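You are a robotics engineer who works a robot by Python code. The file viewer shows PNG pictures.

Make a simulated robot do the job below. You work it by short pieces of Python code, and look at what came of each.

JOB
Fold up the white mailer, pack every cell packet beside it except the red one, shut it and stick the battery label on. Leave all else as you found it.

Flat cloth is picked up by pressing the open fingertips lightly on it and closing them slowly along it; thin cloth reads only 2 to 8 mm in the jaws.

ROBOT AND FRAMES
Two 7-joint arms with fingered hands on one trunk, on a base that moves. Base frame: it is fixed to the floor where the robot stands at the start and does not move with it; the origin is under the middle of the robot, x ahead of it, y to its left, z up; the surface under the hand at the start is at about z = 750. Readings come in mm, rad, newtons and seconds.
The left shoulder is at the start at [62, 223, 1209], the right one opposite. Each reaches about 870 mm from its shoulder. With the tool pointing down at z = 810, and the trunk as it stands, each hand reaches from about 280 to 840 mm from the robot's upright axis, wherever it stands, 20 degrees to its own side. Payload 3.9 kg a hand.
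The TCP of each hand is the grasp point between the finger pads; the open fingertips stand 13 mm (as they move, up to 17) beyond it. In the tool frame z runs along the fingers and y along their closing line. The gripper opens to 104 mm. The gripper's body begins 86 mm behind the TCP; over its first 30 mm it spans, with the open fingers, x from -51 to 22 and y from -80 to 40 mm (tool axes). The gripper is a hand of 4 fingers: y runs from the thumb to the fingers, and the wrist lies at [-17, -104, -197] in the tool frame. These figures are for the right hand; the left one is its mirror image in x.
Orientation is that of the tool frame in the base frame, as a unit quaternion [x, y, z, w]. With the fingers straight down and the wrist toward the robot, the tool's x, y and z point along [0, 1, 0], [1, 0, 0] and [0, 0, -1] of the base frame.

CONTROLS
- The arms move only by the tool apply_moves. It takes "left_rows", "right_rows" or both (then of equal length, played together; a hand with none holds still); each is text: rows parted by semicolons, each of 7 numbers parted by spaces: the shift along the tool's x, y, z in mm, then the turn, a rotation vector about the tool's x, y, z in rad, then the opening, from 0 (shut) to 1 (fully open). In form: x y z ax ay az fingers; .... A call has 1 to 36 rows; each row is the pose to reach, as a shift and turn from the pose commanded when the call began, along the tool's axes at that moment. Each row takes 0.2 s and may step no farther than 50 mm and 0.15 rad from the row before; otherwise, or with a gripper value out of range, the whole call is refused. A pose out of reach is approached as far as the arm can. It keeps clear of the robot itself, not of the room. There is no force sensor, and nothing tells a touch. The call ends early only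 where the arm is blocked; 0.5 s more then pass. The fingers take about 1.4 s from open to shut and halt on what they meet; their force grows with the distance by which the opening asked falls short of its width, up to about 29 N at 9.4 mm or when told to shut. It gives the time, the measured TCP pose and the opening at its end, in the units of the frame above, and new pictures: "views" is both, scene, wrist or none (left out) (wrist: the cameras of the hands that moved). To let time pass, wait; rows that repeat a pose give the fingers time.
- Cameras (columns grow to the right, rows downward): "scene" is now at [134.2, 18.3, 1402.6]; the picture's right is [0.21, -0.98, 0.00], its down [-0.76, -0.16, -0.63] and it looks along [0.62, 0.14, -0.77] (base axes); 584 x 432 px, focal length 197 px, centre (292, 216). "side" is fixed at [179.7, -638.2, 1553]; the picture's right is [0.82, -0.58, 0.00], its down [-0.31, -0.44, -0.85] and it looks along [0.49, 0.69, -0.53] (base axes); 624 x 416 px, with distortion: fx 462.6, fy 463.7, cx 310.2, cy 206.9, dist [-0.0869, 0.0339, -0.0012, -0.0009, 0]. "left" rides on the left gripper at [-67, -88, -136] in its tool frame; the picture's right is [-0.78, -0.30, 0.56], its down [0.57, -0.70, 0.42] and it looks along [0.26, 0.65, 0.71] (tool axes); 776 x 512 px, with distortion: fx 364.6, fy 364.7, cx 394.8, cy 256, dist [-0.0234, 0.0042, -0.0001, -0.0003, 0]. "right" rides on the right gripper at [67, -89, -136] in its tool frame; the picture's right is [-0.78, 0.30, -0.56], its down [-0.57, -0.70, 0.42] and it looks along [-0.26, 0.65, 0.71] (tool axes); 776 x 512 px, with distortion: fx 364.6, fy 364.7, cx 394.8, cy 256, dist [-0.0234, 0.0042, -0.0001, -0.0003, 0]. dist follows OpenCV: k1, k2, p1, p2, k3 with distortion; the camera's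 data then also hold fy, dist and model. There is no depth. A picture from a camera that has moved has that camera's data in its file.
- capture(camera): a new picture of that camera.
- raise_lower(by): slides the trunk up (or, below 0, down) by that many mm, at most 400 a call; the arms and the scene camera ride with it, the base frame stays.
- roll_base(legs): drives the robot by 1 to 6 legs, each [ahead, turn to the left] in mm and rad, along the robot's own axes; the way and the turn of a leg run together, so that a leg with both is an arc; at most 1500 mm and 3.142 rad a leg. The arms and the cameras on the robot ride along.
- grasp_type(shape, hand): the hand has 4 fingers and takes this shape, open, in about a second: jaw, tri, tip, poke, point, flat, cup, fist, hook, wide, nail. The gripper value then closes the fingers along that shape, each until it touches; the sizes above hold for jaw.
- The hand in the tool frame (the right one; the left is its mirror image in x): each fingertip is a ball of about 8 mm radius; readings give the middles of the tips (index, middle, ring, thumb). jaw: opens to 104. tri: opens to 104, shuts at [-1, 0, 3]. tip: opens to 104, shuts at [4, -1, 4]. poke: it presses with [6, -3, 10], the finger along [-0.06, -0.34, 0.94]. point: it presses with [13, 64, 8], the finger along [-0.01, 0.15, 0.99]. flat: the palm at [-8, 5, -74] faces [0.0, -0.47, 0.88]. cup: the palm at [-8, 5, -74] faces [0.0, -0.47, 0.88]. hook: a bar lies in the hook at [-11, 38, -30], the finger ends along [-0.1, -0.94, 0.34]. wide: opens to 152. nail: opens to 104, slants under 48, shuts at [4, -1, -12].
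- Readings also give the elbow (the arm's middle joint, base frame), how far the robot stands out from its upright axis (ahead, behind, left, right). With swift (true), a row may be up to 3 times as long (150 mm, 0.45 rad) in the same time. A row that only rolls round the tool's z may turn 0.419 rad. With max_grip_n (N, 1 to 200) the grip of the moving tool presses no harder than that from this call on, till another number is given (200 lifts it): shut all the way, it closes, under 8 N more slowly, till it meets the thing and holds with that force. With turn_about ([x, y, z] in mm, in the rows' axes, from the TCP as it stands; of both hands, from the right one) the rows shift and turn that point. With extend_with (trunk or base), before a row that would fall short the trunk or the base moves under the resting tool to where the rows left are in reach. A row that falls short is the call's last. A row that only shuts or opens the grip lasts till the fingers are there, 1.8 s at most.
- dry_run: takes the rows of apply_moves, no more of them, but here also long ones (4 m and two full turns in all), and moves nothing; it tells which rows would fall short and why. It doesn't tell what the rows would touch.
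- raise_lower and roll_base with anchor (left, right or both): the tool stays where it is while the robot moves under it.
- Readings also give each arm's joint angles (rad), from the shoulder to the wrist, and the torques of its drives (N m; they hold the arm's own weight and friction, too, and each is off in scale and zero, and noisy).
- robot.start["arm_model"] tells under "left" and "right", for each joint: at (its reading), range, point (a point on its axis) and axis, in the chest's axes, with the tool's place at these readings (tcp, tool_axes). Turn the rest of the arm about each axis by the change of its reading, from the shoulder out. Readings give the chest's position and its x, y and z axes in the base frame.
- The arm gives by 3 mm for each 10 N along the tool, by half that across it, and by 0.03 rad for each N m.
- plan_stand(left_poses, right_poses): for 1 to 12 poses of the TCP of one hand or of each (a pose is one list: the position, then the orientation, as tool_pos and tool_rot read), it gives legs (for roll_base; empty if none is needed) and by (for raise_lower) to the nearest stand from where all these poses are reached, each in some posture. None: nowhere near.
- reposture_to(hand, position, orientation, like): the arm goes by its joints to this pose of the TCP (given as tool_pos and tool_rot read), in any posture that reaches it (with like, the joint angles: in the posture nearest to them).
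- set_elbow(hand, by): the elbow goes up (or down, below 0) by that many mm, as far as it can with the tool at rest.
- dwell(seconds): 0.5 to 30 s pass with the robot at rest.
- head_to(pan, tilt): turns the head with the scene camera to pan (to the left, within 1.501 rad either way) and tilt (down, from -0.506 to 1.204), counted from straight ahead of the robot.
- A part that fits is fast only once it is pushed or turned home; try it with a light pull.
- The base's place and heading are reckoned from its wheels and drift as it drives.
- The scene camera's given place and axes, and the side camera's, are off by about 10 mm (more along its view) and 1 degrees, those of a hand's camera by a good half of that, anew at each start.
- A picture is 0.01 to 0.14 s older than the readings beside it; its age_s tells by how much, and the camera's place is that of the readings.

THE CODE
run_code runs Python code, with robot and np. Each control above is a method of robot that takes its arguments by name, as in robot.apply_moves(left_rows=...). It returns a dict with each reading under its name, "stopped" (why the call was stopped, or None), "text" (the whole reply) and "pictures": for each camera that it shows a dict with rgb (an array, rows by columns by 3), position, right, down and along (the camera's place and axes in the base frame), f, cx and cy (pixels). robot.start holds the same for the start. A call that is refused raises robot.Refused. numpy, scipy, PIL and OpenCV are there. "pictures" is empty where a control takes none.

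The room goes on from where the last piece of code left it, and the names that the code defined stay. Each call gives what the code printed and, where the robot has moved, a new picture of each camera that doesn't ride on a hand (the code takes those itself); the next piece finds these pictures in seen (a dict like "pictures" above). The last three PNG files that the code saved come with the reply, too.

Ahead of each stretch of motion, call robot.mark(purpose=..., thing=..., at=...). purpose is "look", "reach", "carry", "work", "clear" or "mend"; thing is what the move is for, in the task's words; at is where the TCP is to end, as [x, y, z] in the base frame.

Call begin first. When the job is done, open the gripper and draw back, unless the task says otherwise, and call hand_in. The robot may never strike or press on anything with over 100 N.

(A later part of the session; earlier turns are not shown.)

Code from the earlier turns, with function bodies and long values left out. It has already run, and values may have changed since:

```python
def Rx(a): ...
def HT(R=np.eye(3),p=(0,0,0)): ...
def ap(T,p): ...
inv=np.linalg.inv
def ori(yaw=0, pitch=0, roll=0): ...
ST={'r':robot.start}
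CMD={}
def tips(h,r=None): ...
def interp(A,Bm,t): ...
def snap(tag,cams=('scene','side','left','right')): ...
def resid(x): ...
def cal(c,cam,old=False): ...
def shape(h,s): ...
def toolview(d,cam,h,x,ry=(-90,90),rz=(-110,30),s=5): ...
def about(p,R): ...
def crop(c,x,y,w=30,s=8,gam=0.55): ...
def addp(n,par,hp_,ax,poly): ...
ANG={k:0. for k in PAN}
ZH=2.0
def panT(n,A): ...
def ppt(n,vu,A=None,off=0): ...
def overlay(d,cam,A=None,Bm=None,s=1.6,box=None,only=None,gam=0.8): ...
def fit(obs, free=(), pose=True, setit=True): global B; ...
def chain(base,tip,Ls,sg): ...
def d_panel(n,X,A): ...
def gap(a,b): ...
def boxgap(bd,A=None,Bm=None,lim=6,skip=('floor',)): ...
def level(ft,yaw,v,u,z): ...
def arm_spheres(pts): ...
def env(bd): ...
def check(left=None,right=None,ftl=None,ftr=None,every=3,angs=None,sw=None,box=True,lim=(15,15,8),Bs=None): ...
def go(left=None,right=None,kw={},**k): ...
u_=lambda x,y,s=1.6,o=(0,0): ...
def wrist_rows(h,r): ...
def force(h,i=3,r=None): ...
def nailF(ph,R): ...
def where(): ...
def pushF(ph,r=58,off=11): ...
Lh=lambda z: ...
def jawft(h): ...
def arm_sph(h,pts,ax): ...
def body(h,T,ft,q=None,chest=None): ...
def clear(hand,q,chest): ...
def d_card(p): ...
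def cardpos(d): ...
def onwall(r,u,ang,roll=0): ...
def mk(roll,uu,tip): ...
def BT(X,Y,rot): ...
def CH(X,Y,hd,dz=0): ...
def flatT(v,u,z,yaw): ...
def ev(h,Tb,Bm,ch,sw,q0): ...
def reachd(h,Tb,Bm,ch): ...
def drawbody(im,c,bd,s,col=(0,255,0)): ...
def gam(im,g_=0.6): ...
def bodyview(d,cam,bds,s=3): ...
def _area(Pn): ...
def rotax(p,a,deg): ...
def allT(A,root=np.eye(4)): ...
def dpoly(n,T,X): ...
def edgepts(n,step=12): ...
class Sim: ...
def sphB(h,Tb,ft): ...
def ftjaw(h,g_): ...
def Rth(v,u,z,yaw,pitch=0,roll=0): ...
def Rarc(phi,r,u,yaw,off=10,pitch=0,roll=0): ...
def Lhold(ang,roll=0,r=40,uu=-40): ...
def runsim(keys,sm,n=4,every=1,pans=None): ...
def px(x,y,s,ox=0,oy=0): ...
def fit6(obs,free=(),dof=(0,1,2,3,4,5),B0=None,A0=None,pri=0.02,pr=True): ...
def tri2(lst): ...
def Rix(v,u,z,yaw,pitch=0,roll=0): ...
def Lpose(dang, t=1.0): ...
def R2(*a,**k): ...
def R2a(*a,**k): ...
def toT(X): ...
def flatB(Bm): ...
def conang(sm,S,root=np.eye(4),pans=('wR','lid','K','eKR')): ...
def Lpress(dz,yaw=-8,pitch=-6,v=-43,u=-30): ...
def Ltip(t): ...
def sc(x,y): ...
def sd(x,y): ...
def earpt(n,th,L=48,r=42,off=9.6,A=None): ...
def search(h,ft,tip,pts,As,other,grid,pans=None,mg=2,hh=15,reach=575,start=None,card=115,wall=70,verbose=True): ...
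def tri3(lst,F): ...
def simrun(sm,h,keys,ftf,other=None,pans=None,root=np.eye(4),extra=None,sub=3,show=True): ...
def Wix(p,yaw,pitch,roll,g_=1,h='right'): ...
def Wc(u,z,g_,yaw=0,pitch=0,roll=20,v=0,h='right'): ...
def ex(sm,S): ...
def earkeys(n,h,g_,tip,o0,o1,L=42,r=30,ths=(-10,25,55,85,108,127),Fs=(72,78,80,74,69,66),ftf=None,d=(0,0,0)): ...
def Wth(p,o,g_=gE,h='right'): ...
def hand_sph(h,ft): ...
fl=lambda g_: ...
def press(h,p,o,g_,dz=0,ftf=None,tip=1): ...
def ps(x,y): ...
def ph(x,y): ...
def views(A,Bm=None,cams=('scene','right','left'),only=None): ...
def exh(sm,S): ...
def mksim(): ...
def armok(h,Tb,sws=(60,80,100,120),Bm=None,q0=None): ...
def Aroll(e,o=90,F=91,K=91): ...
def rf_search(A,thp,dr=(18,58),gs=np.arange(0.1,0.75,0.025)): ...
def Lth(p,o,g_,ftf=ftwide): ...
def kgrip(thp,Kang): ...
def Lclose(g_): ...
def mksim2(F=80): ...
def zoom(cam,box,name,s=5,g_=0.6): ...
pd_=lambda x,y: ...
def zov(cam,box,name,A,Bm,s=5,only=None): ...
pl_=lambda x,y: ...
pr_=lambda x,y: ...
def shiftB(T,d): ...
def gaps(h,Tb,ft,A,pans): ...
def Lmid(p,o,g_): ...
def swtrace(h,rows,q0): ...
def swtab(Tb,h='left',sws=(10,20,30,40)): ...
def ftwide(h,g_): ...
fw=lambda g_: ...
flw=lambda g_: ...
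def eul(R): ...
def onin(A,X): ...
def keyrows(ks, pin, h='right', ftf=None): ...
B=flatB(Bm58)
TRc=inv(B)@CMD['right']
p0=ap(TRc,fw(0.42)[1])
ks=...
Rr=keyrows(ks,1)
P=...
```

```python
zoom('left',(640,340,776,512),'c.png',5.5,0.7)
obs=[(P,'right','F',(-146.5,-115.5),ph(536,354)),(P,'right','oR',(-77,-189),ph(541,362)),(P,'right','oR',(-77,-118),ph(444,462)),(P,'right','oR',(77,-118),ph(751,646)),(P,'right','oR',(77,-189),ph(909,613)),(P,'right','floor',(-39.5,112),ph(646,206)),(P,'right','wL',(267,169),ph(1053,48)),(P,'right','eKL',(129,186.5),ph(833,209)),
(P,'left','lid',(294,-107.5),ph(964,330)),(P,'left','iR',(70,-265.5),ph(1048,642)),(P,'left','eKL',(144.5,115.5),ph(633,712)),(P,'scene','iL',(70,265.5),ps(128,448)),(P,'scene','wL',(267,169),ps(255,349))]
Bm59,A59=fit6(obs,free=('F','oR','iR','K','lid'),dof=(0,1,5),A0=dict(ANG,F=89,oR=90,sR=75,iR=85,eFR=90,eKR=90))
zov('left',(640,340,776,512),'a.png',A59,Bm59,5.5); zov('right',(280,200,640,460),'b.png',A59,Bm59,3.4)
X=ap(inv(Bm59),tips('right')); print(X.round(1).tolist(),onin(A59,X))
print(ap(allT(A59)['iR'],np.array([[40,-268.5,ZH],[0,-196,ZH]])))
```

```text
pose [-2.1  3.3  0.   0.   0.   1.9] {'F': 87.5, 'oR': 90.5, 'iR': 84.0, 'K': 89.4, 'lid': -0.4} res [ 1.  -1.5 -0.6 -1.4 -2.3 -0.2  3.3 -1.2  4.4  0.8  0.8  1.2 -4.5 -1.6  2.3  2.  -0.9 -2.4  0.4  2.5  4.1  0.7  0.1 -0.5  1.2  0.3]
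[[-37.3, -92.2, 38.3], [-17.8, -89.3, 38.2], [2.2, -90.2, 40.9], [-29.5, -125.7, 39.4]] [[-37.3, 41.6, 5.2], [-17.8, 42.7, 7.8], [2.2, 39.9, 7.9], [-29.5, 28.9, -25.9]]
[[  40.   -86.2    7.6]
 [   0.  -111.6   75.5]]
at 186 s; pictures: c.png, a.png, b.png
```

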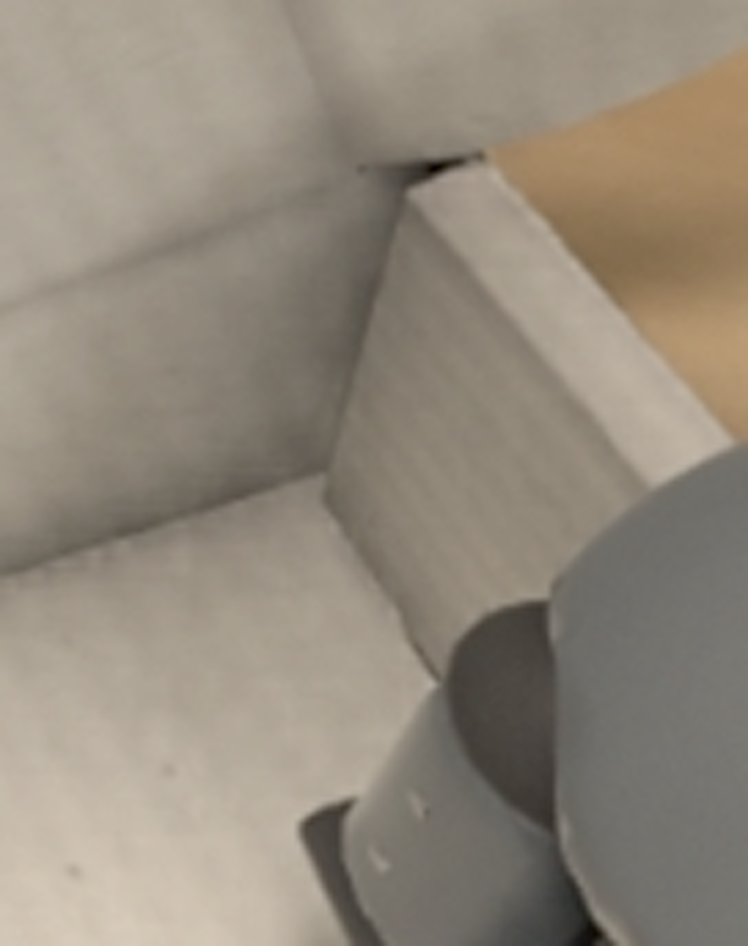

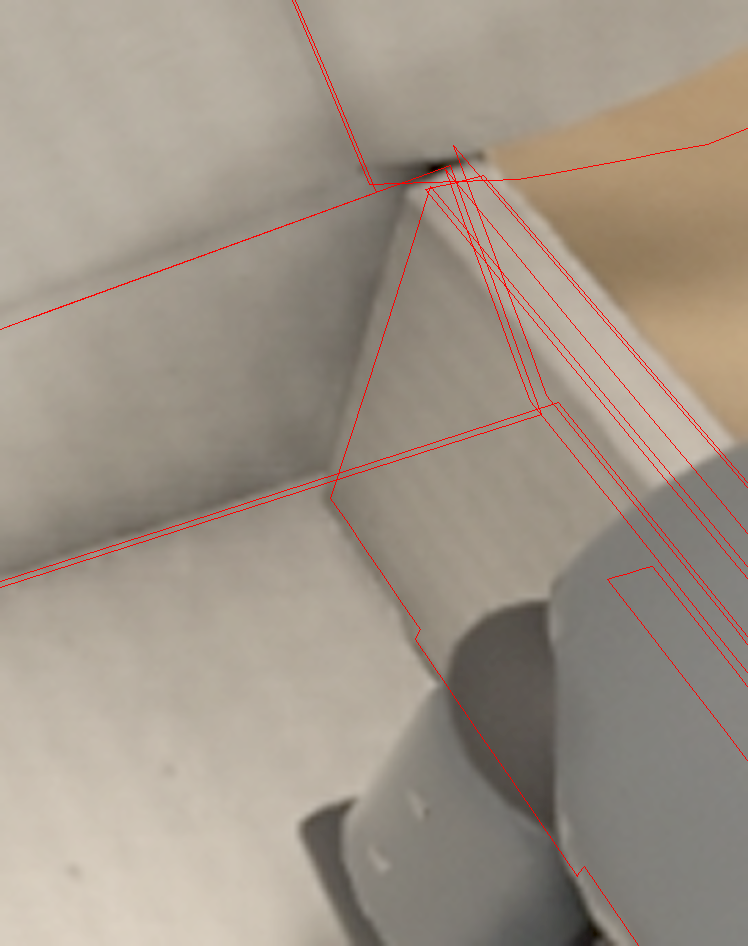

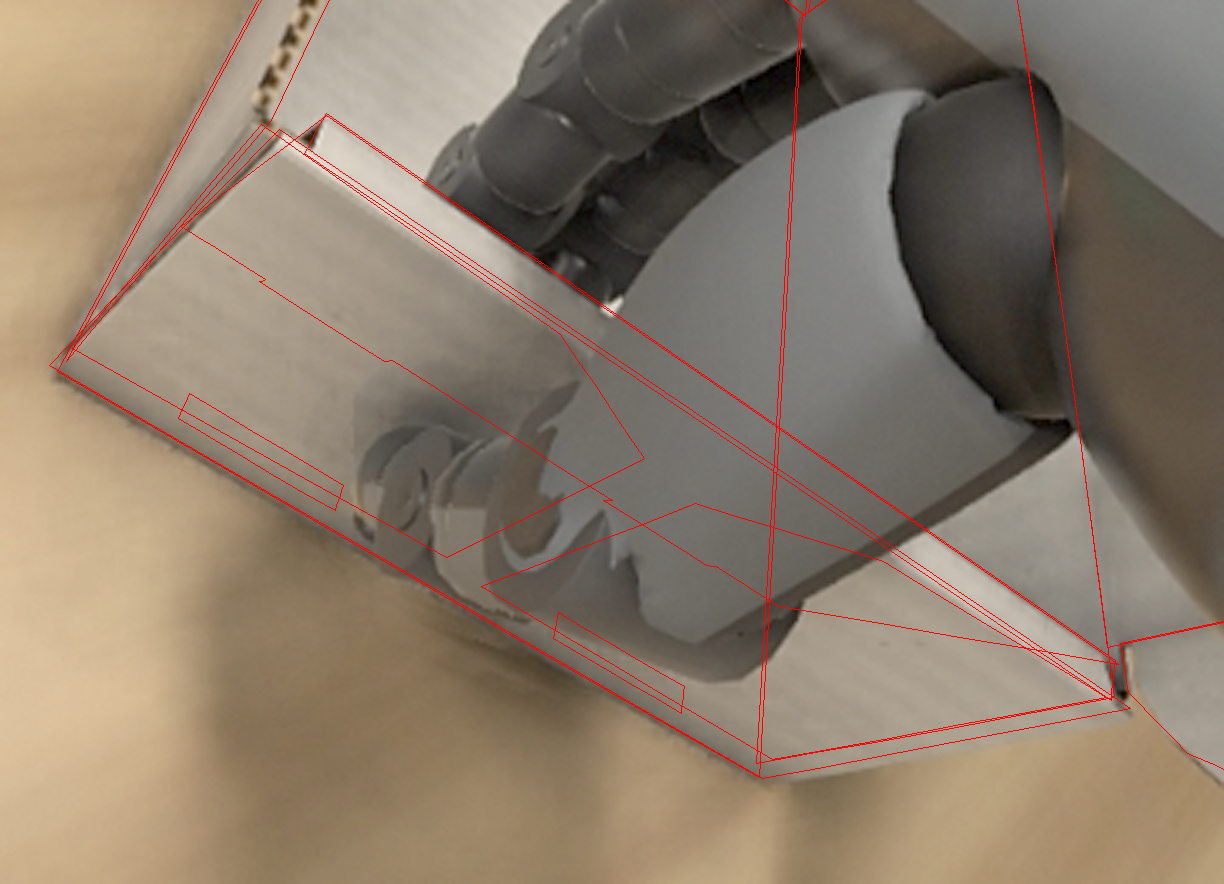

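```python
B=flatB(Bm59); ANG.update({k:A59[k] for k in ('F','oR','sR','iR','K','lid')}); ANG.update(eFR=90,eKR=90)
TRc=inv(B)@CMD['right']; print(TRc[:3,3],eul(TRc[:3,:3]))
Tq=HT(ori(90,1,1),(TRc[0,3],-115.3,TRc[2,3]-0.5))
Rr=[(B@interp(TRc,Tq,t),g_) for t,g_ in ((0.4,0.07),(0.8,0.03),(1,0.0))]+[(B@Tq,0.0)]*2
robot.mark(purpose='work',thing='press the right inner wall out against the ears',at=Rr[-1][0][:3,3].round().tolist())
if go(None,Rr,kw=dict(max_grip_n=15),ftl=fl,ftr=fw,box=False,every=0,lim=(40,30,15)):
    print(ST['r']['right_fingertips'])
    A=dict(ANG,oR=90,sR=90,iR=90)
    P=snap('c15'); zoom('left',(640,340,776,512),'c.png',5.5,0.7); views(A,B,('scene','right'))
```

```text
[ -29.5 -112.3   39.1] (np.float64(88.1), np.float64(2.0), np.float64(1.0))
DRY 5 ['every row is in reach']
right wide w 22.2 tcp [ -29.8 -114.3   41.3] err [-0.3  1.   2.7] 0.008 sw 109 clr 194 393 q [0.461, 1.232, -1.396, 1.48, -0.806, 0.702, 1.075]
   tips [[-37.4, -95.2, 37.8], [-18.4, -94.3, 38.6], [1.4, -94.4, 41.3], [-29.5, -128.4, 39.3]]
[[7.6, 18.9, 4.1], [-11.4, 19.9, 3.0], [-31.1, 20.0, 0.0], [-0.4, -14.2, 1.6]]
at 187 s; pictures: scene, side, c.png, a.png, b.png
```

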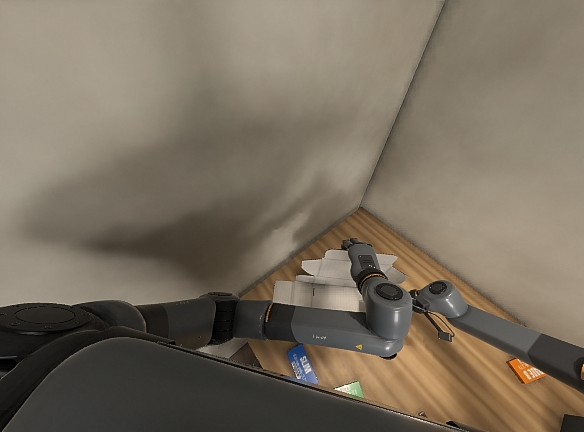

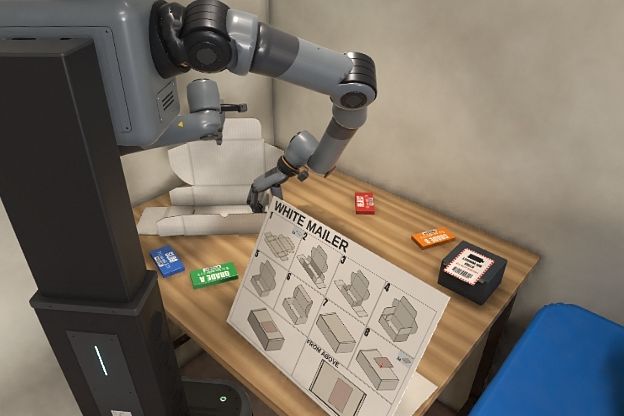

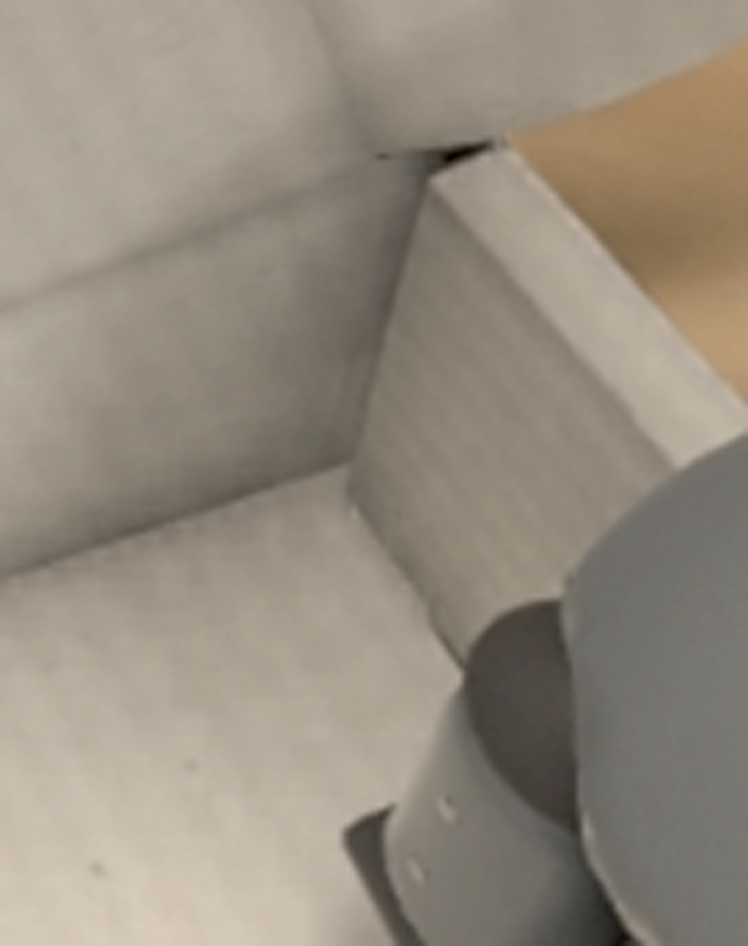

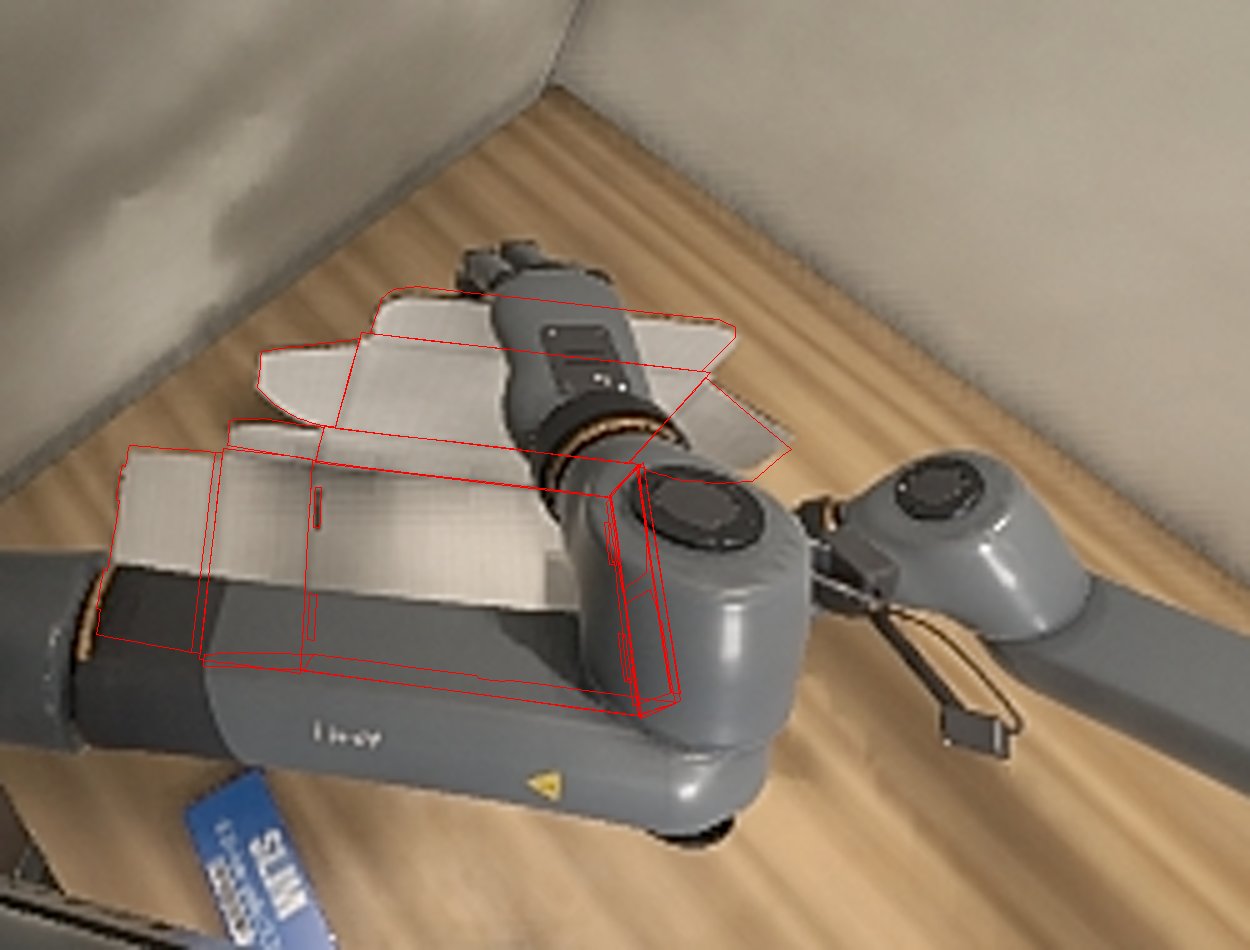

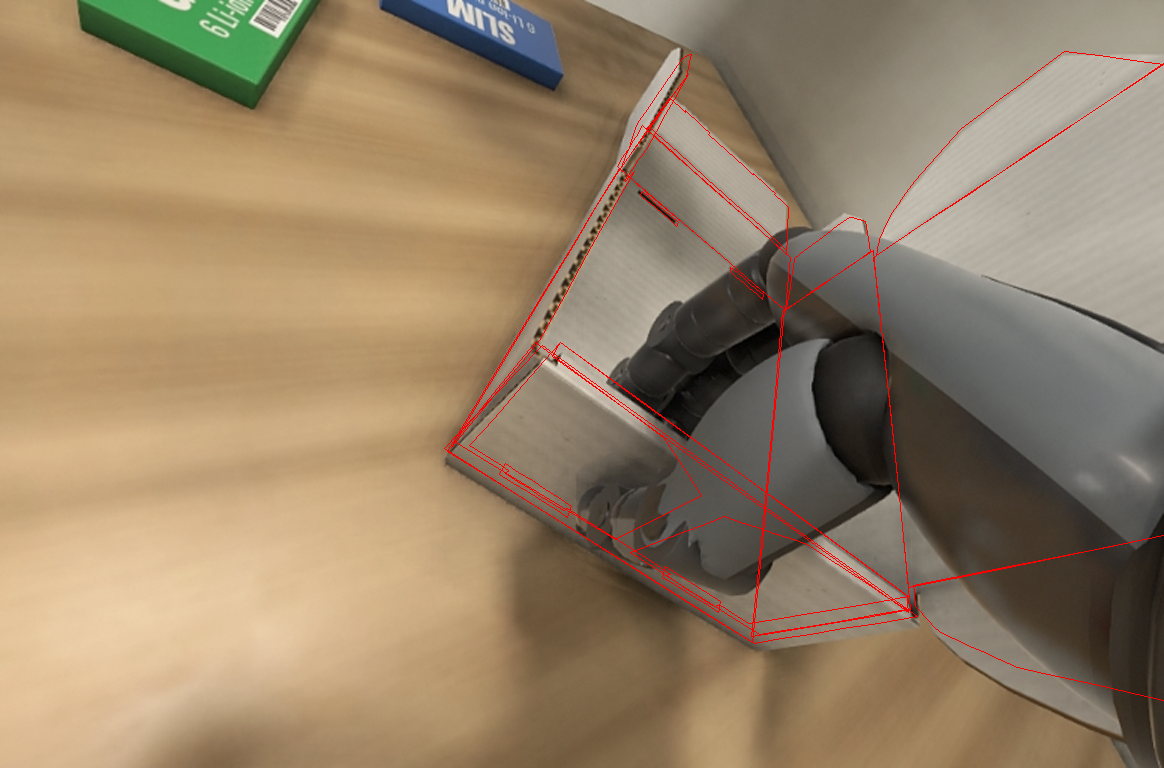

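```python
TRc=inv(B)@CMD['right']; pv=ap(TRc,np.array([0,-14.2,1.6]))
def pitchabout(T,pv,a,dz=0):
    T2=about(pv,Rx(a))@T; T2[2,3]+=dz; return T2
Rr=[(B@pitchabout(TRc,pv,a,dz),0.0) for a,dz in ((2,0.7),(4,1.4),(6,2),(6,2),(6,2))]
print(eul((inv(B)@Rr[-1][0])[:3,:3]))
robot.mark(purpose='work',thing='press the right inner wall out against the ears',at=Rr[-1][0][:3,3].round().tolist())
if go(None,Rr,kw=dict(max_grip_n=200),ftl=fl,ftr=fw,box=False,every=0,lim=(40,30,15)):
    print(ST['r']['right_fingertips'])
    P=snap('c16'); zoom('left',(640,340,776,512),'c.png',5.5,0.7); views(A,B,('scene','right'))
```

```text
(np.float64(90.1), np.float64(7.0), np.float64(1.0))
DRY 5 ['every row is in reach']
right wide w 18.5 tcp [ -29.5 -117.    41.3] err [ 0.  -1.4 -0.8] 0.003 sw 108 clr 188 405 q [0.398, 1.213, -1.337, 1.424, -0.696, 0.789, 0.944]
   tips [[-37.2, -99.3, 40.6], [-18.1, -99.0, 40.6], [0.2, -99.1, 42.5], [-29.8, -126.8, 39.6]]
[[7.7, 17.4, 2.9], [-11.4, 17.8, 2.7], [-29.7, 17.9, 0.5], [0.3, -10.0, 0.5]]
at 189 s; pictures: scene, side, c.png, a.png, b.png
```

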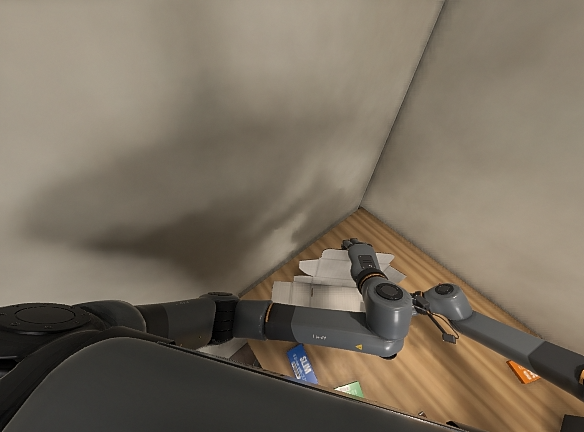

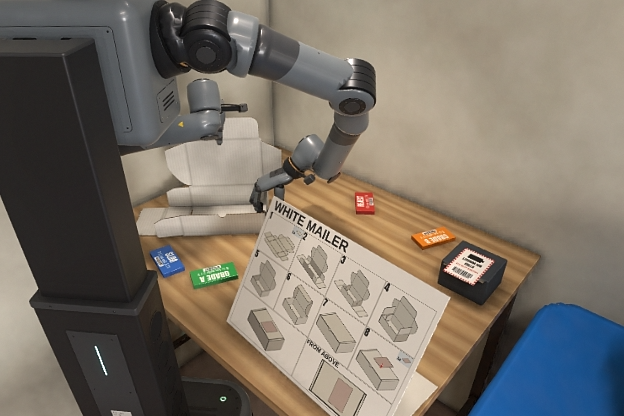

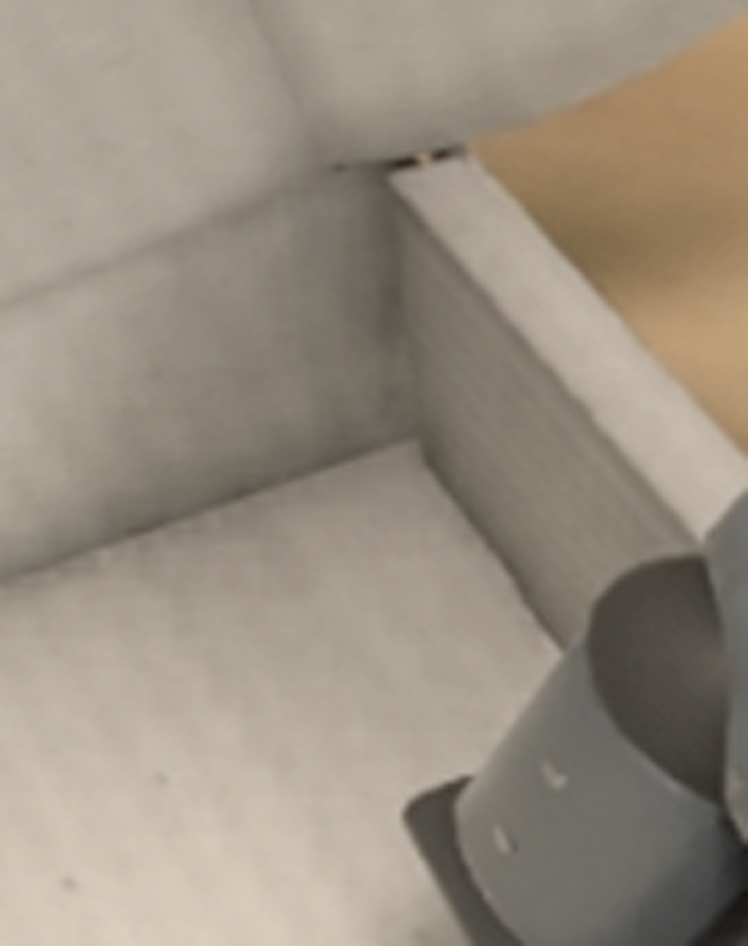

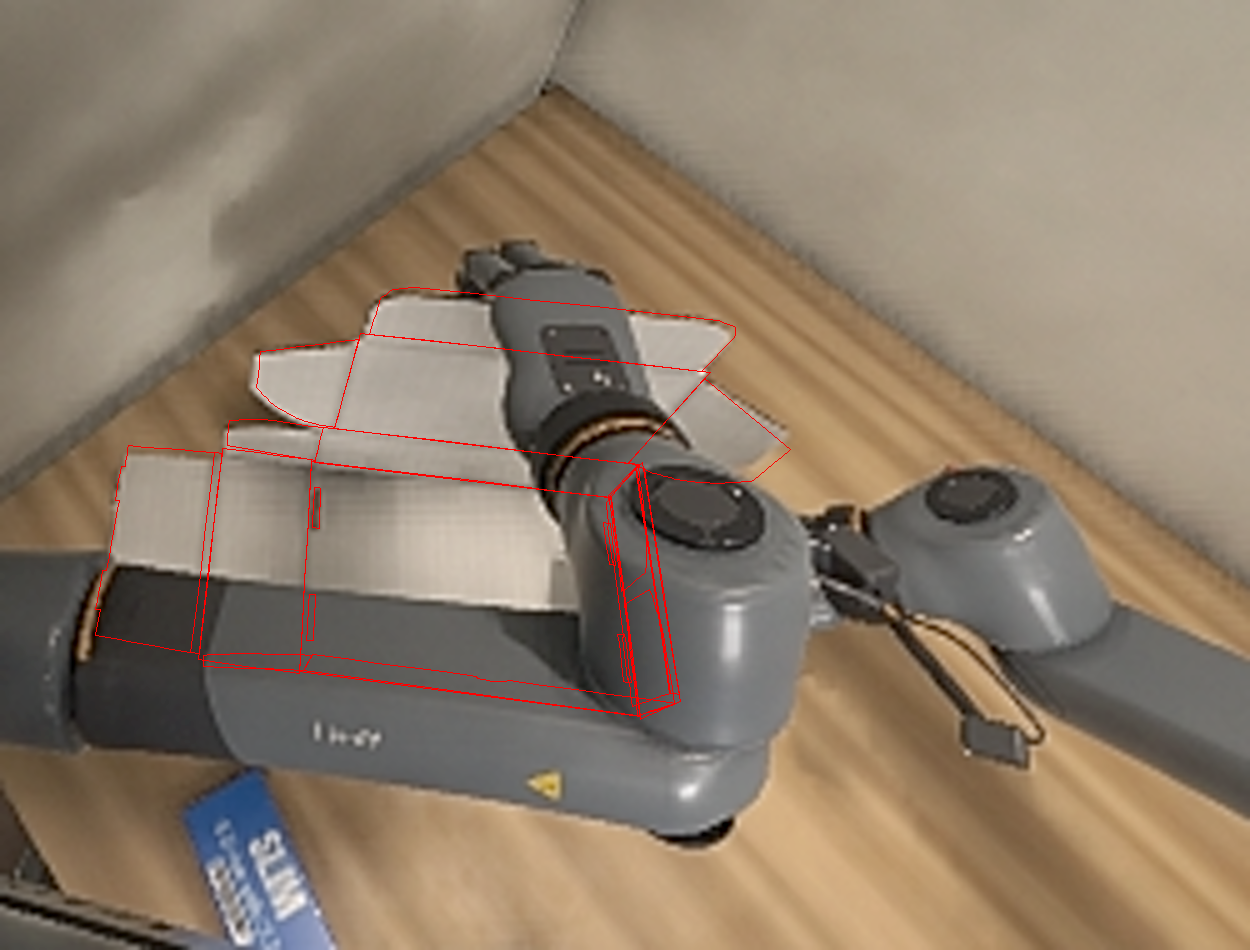

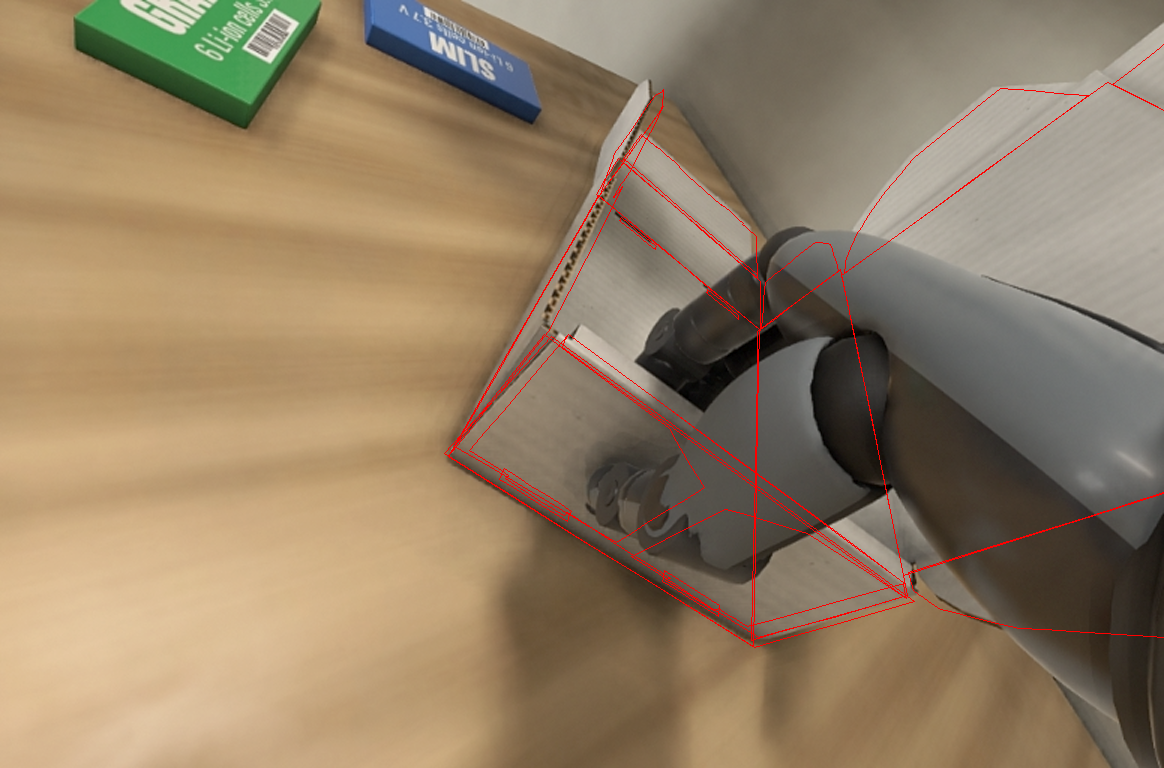

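```python
TRc=inv(B)@CMD['right']; pv=ap(TRc,np.array([0,-10,0.5]))
Rr=[(B@pitchabout(TRc,pv,a,dz),0.0) for a,dz in ((2.5,-0.5),(5,-1),(7,-1.5),(7,-1.5))]
if go(None,Rr,ftl=fl,ftr=fw,box=False,every=0,lim=(40,30,15)):
    print(ST['r']['right_fingertips'])
    P=snap('c17'); zoom('left',(640,340,776,512),'c.png',5.5,0.7); views(A,B,('side','right'))
```

```text
DRY 4 ['every row is in reach']
right wide w 11.8 tcp [ -28.6 -115.6   41. ] err [ 0.9  0.2 -0.8] 0.002 sw 107 clr 173 416 q [0.353, 1.162, -1.29, 1.323, -0.586, 0.918, 0.819]
   tips [[-36.6, -101.4, 40.7], [-18.1, -100.4, 41.8], [2.1, -99.6, 44.3], [-28.5, -121.0, 39.6]]
[[7.9, 13.7, 3.8], [-10.6, 15.0, 2.7], [-30.7, 16.3, 0.2], [-0.1, -5.6, 0.0]]
at 190 s; pictures: scene, side, c.png, a.png, b.png
```

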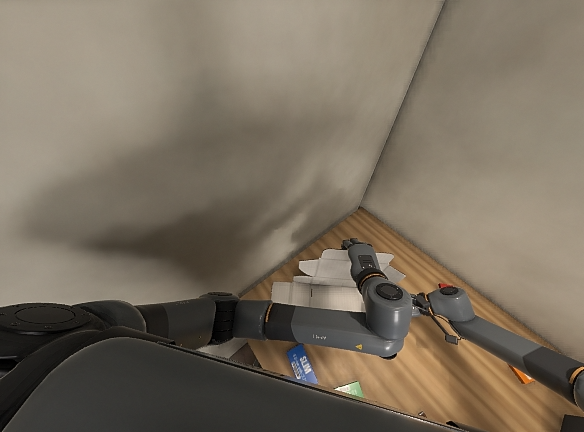

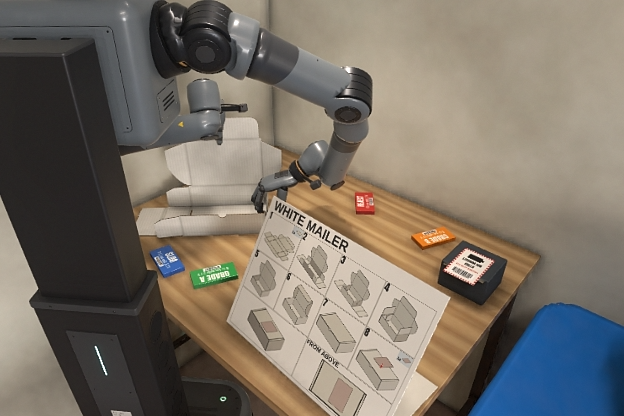

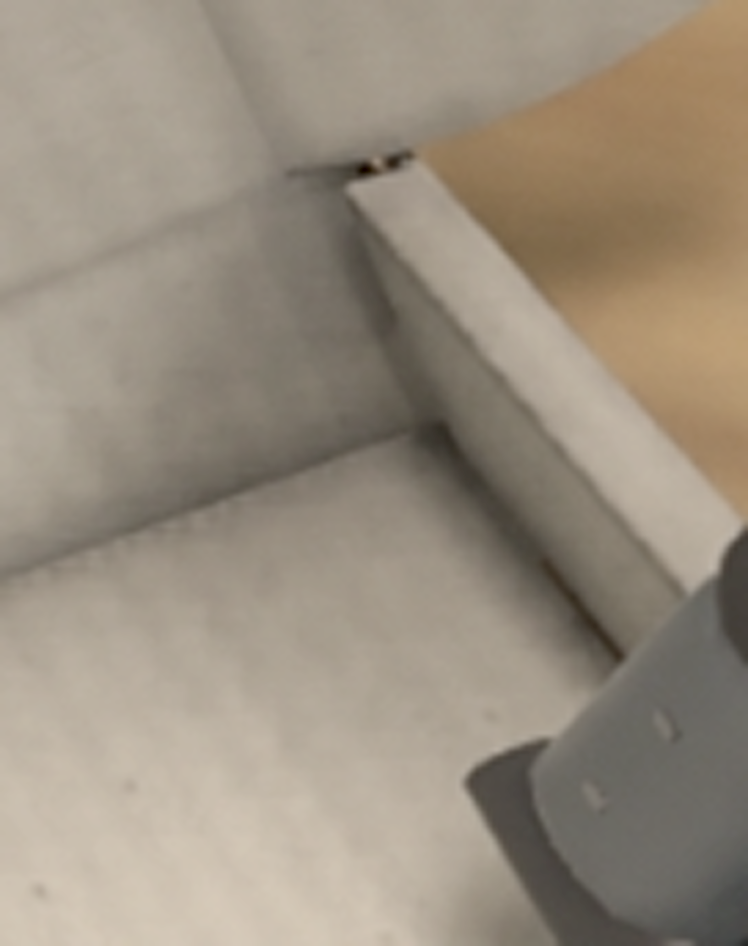

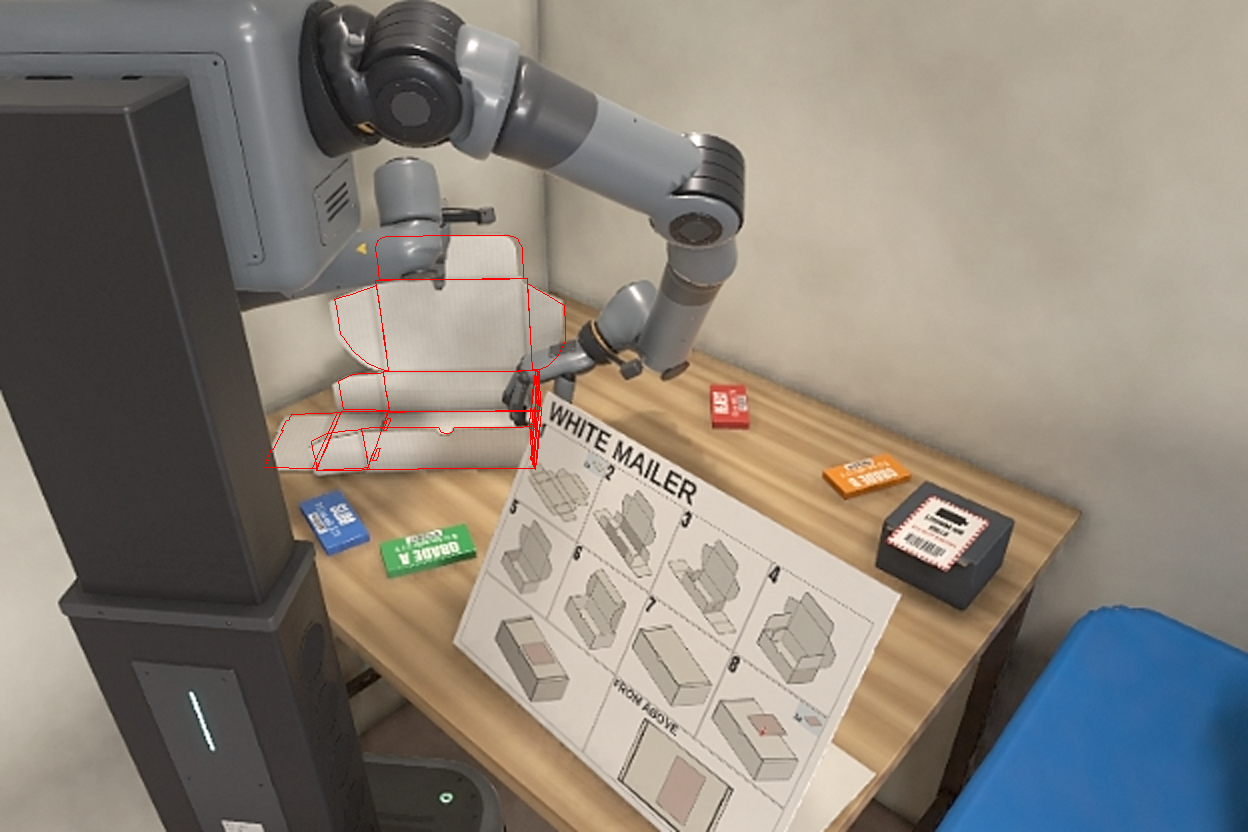

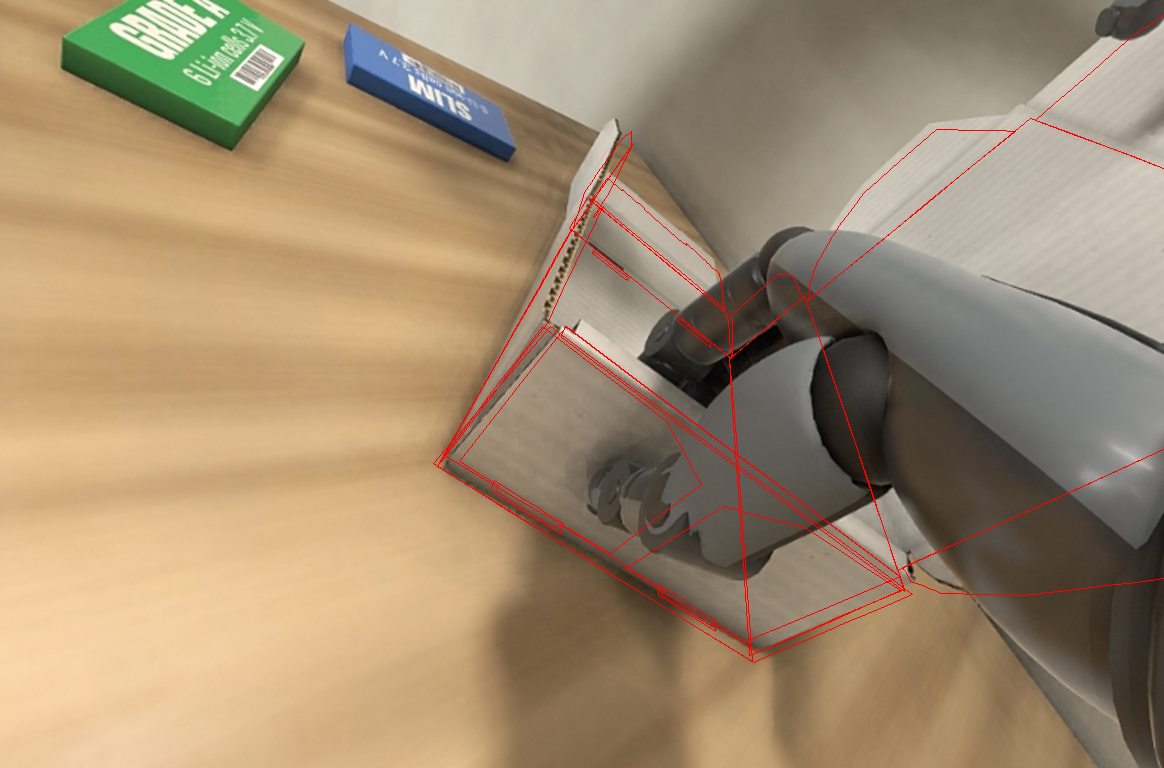

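```python
TRc=inv(B)@CMD['right']; pv=ap(TRc,np.array([0,-5.6,0]))
Rr=[(B@pitchabout(TRc,pv,a,dz),0.0) for a,dz in ((-4,-1),(-8,-2),(-12,-3),(-16,-4.5),(-18,-5.5))]
robot.mark(purpose='work',thing='press the right inner wall down into its slots',at=Rr[-1][0][:3,3].round().tolist())
if go(None,Rr,ftl=fl,ftr=fw,box=False,every=0,lim=(40,30,15)):
    print(ST['r']['right_fingertips']); print([l for l in ST['r']['text'].split('\n') if not l.startswith(('left','right','trunk','robot','stands','chest','head'))])
    P=snap('c18'); zoom('left',(640,340,776,512),'c.png',5.5,0.7); zoom('right',(280,170,640,460),'b.png',3.4)
```

```text
DRY 5 ['every row is in reach']
right wide w 12.5 tcp [ -27.8 -114.2   39.7] err [1.7 1.5 5.2] 0.006 sw 110 clr 199 383 q [0.527, 1.241, -1.461, 1.518, -0.92, 0.637, 1.21]
   tips [[-36.0, -102.7, 35.7], [-16.7, -99.8, 36.0], [4.2, -100.4, 39.5], [-27.3, -121.6, 38.7]]
[[8.2, 11.7, 3.4], [-11.1, 14.6, 2.6], [-31.9, 13.8, -1.1], [-0.5, -7.3, 1.5]]
['clock: 191.6']
at 192 s; pictures: scene, side, c.png, b.png
```

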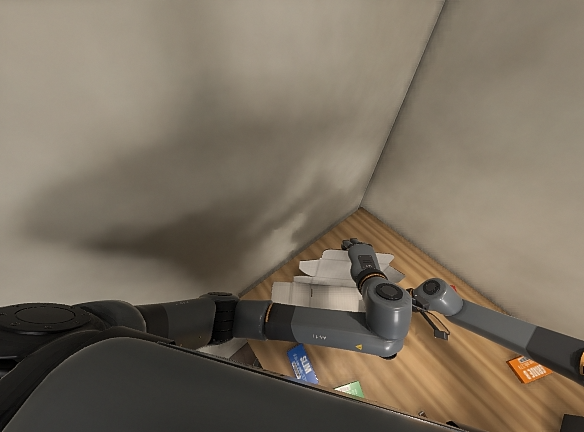

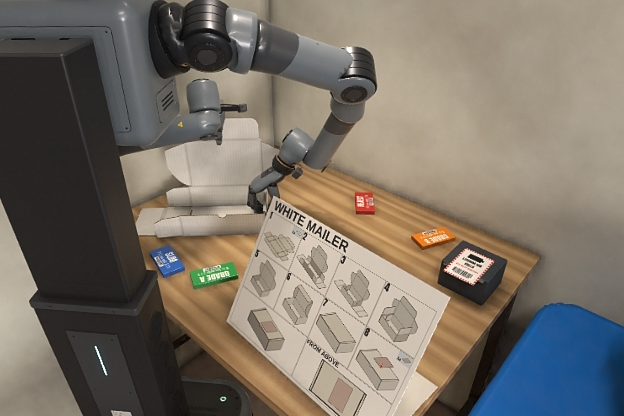

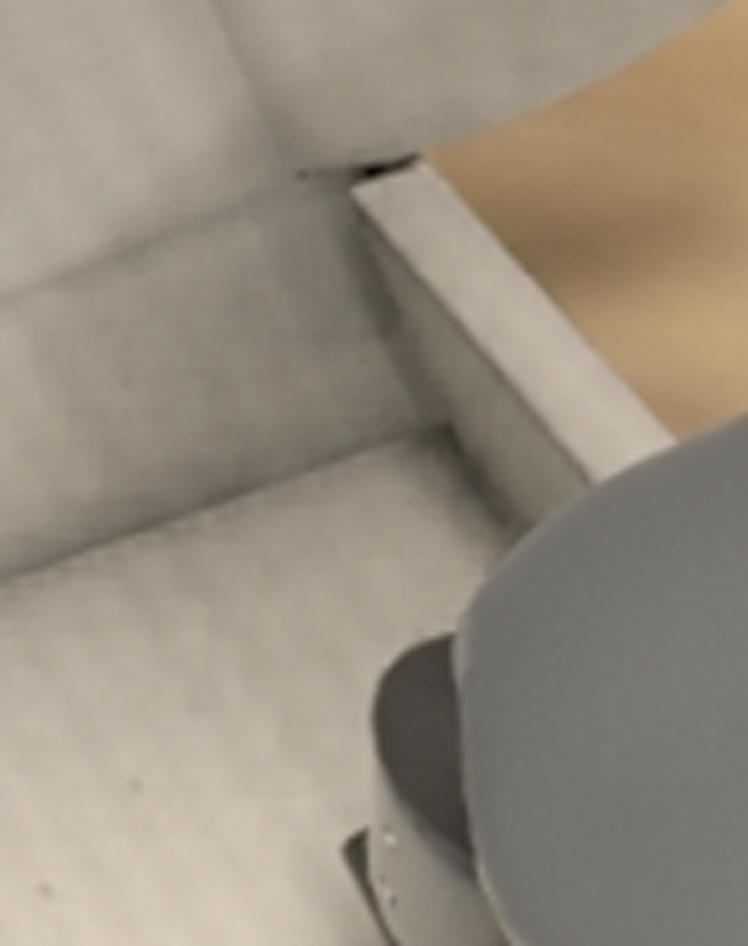

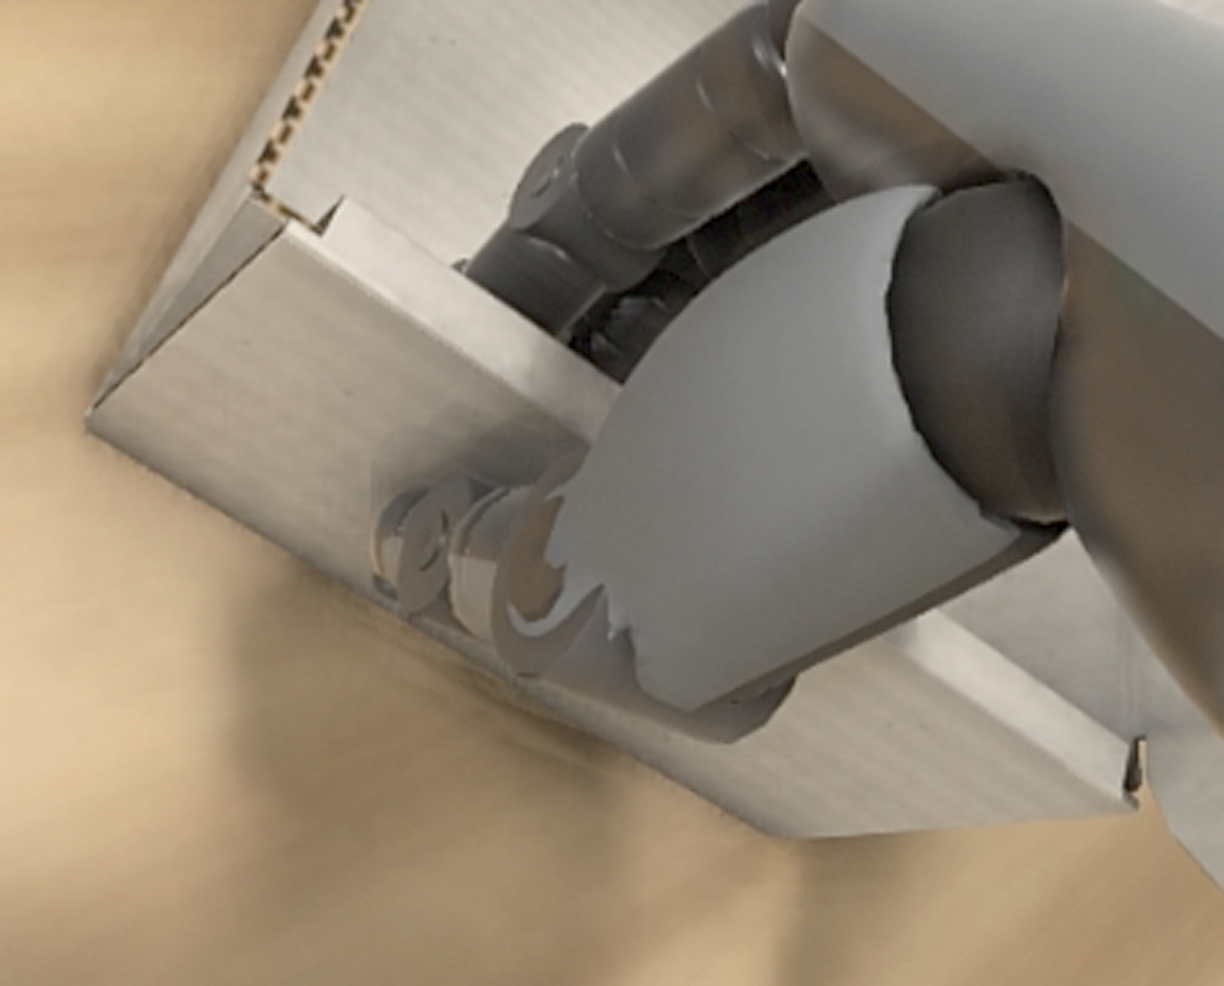

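```python
pr_=lambda x,y: px(x,y,3.4,280*3.4,170*3.4); pl_=lambda x,y: px(x,y,5.5,640*5.5,340*5.5)
obs=[(P,'right','F',(-146.5,-115.5),pr_(258,190)),(P,'right','oR',(-77,-189),pr_(293,226)),(P,'right','oR',(-77,-118),pr_(92,422)),(P,'right','oR',(77,-118),pr_(782,832)),(P,'right','oR',(77,-189),pr_(1133,800)),
(P,'left','oR',(77,-189),pl_(420,160)),(P,'left','lid',(146,-107.5),pl_(302,175))]
Bm60,A60=fit6(obs,free=('F','oR','K'),dof=(0,1,2,5),A0=dict(ANG,F=87,oR=90,sR=90,iR=90))
zov('left',(640,340,776,512),'a.png',A60,Bm60,5.5,only=['oR','sR','iR','K']); zov('right',(330,200,420,270),'b.png',A60,Bm60,13,only=['oR','sR','F','eFR'])
zoom('right',(330,200,420,270),'c.png',13,0.9)
```

```text
pose [-1.2  3.8  1.1  0.   0.   1.5] {'F': 85.4, 'oR': 89.8, 'K': 90.1} res [ 0.8 -1.2 -3.1 -1.  -4.5 -1.3 -2.9  2.1  0.3  3.6 -7.3 -5.5 -1.3  1.1]
at 192 s; pictures: a.png, b.png, c.png
```

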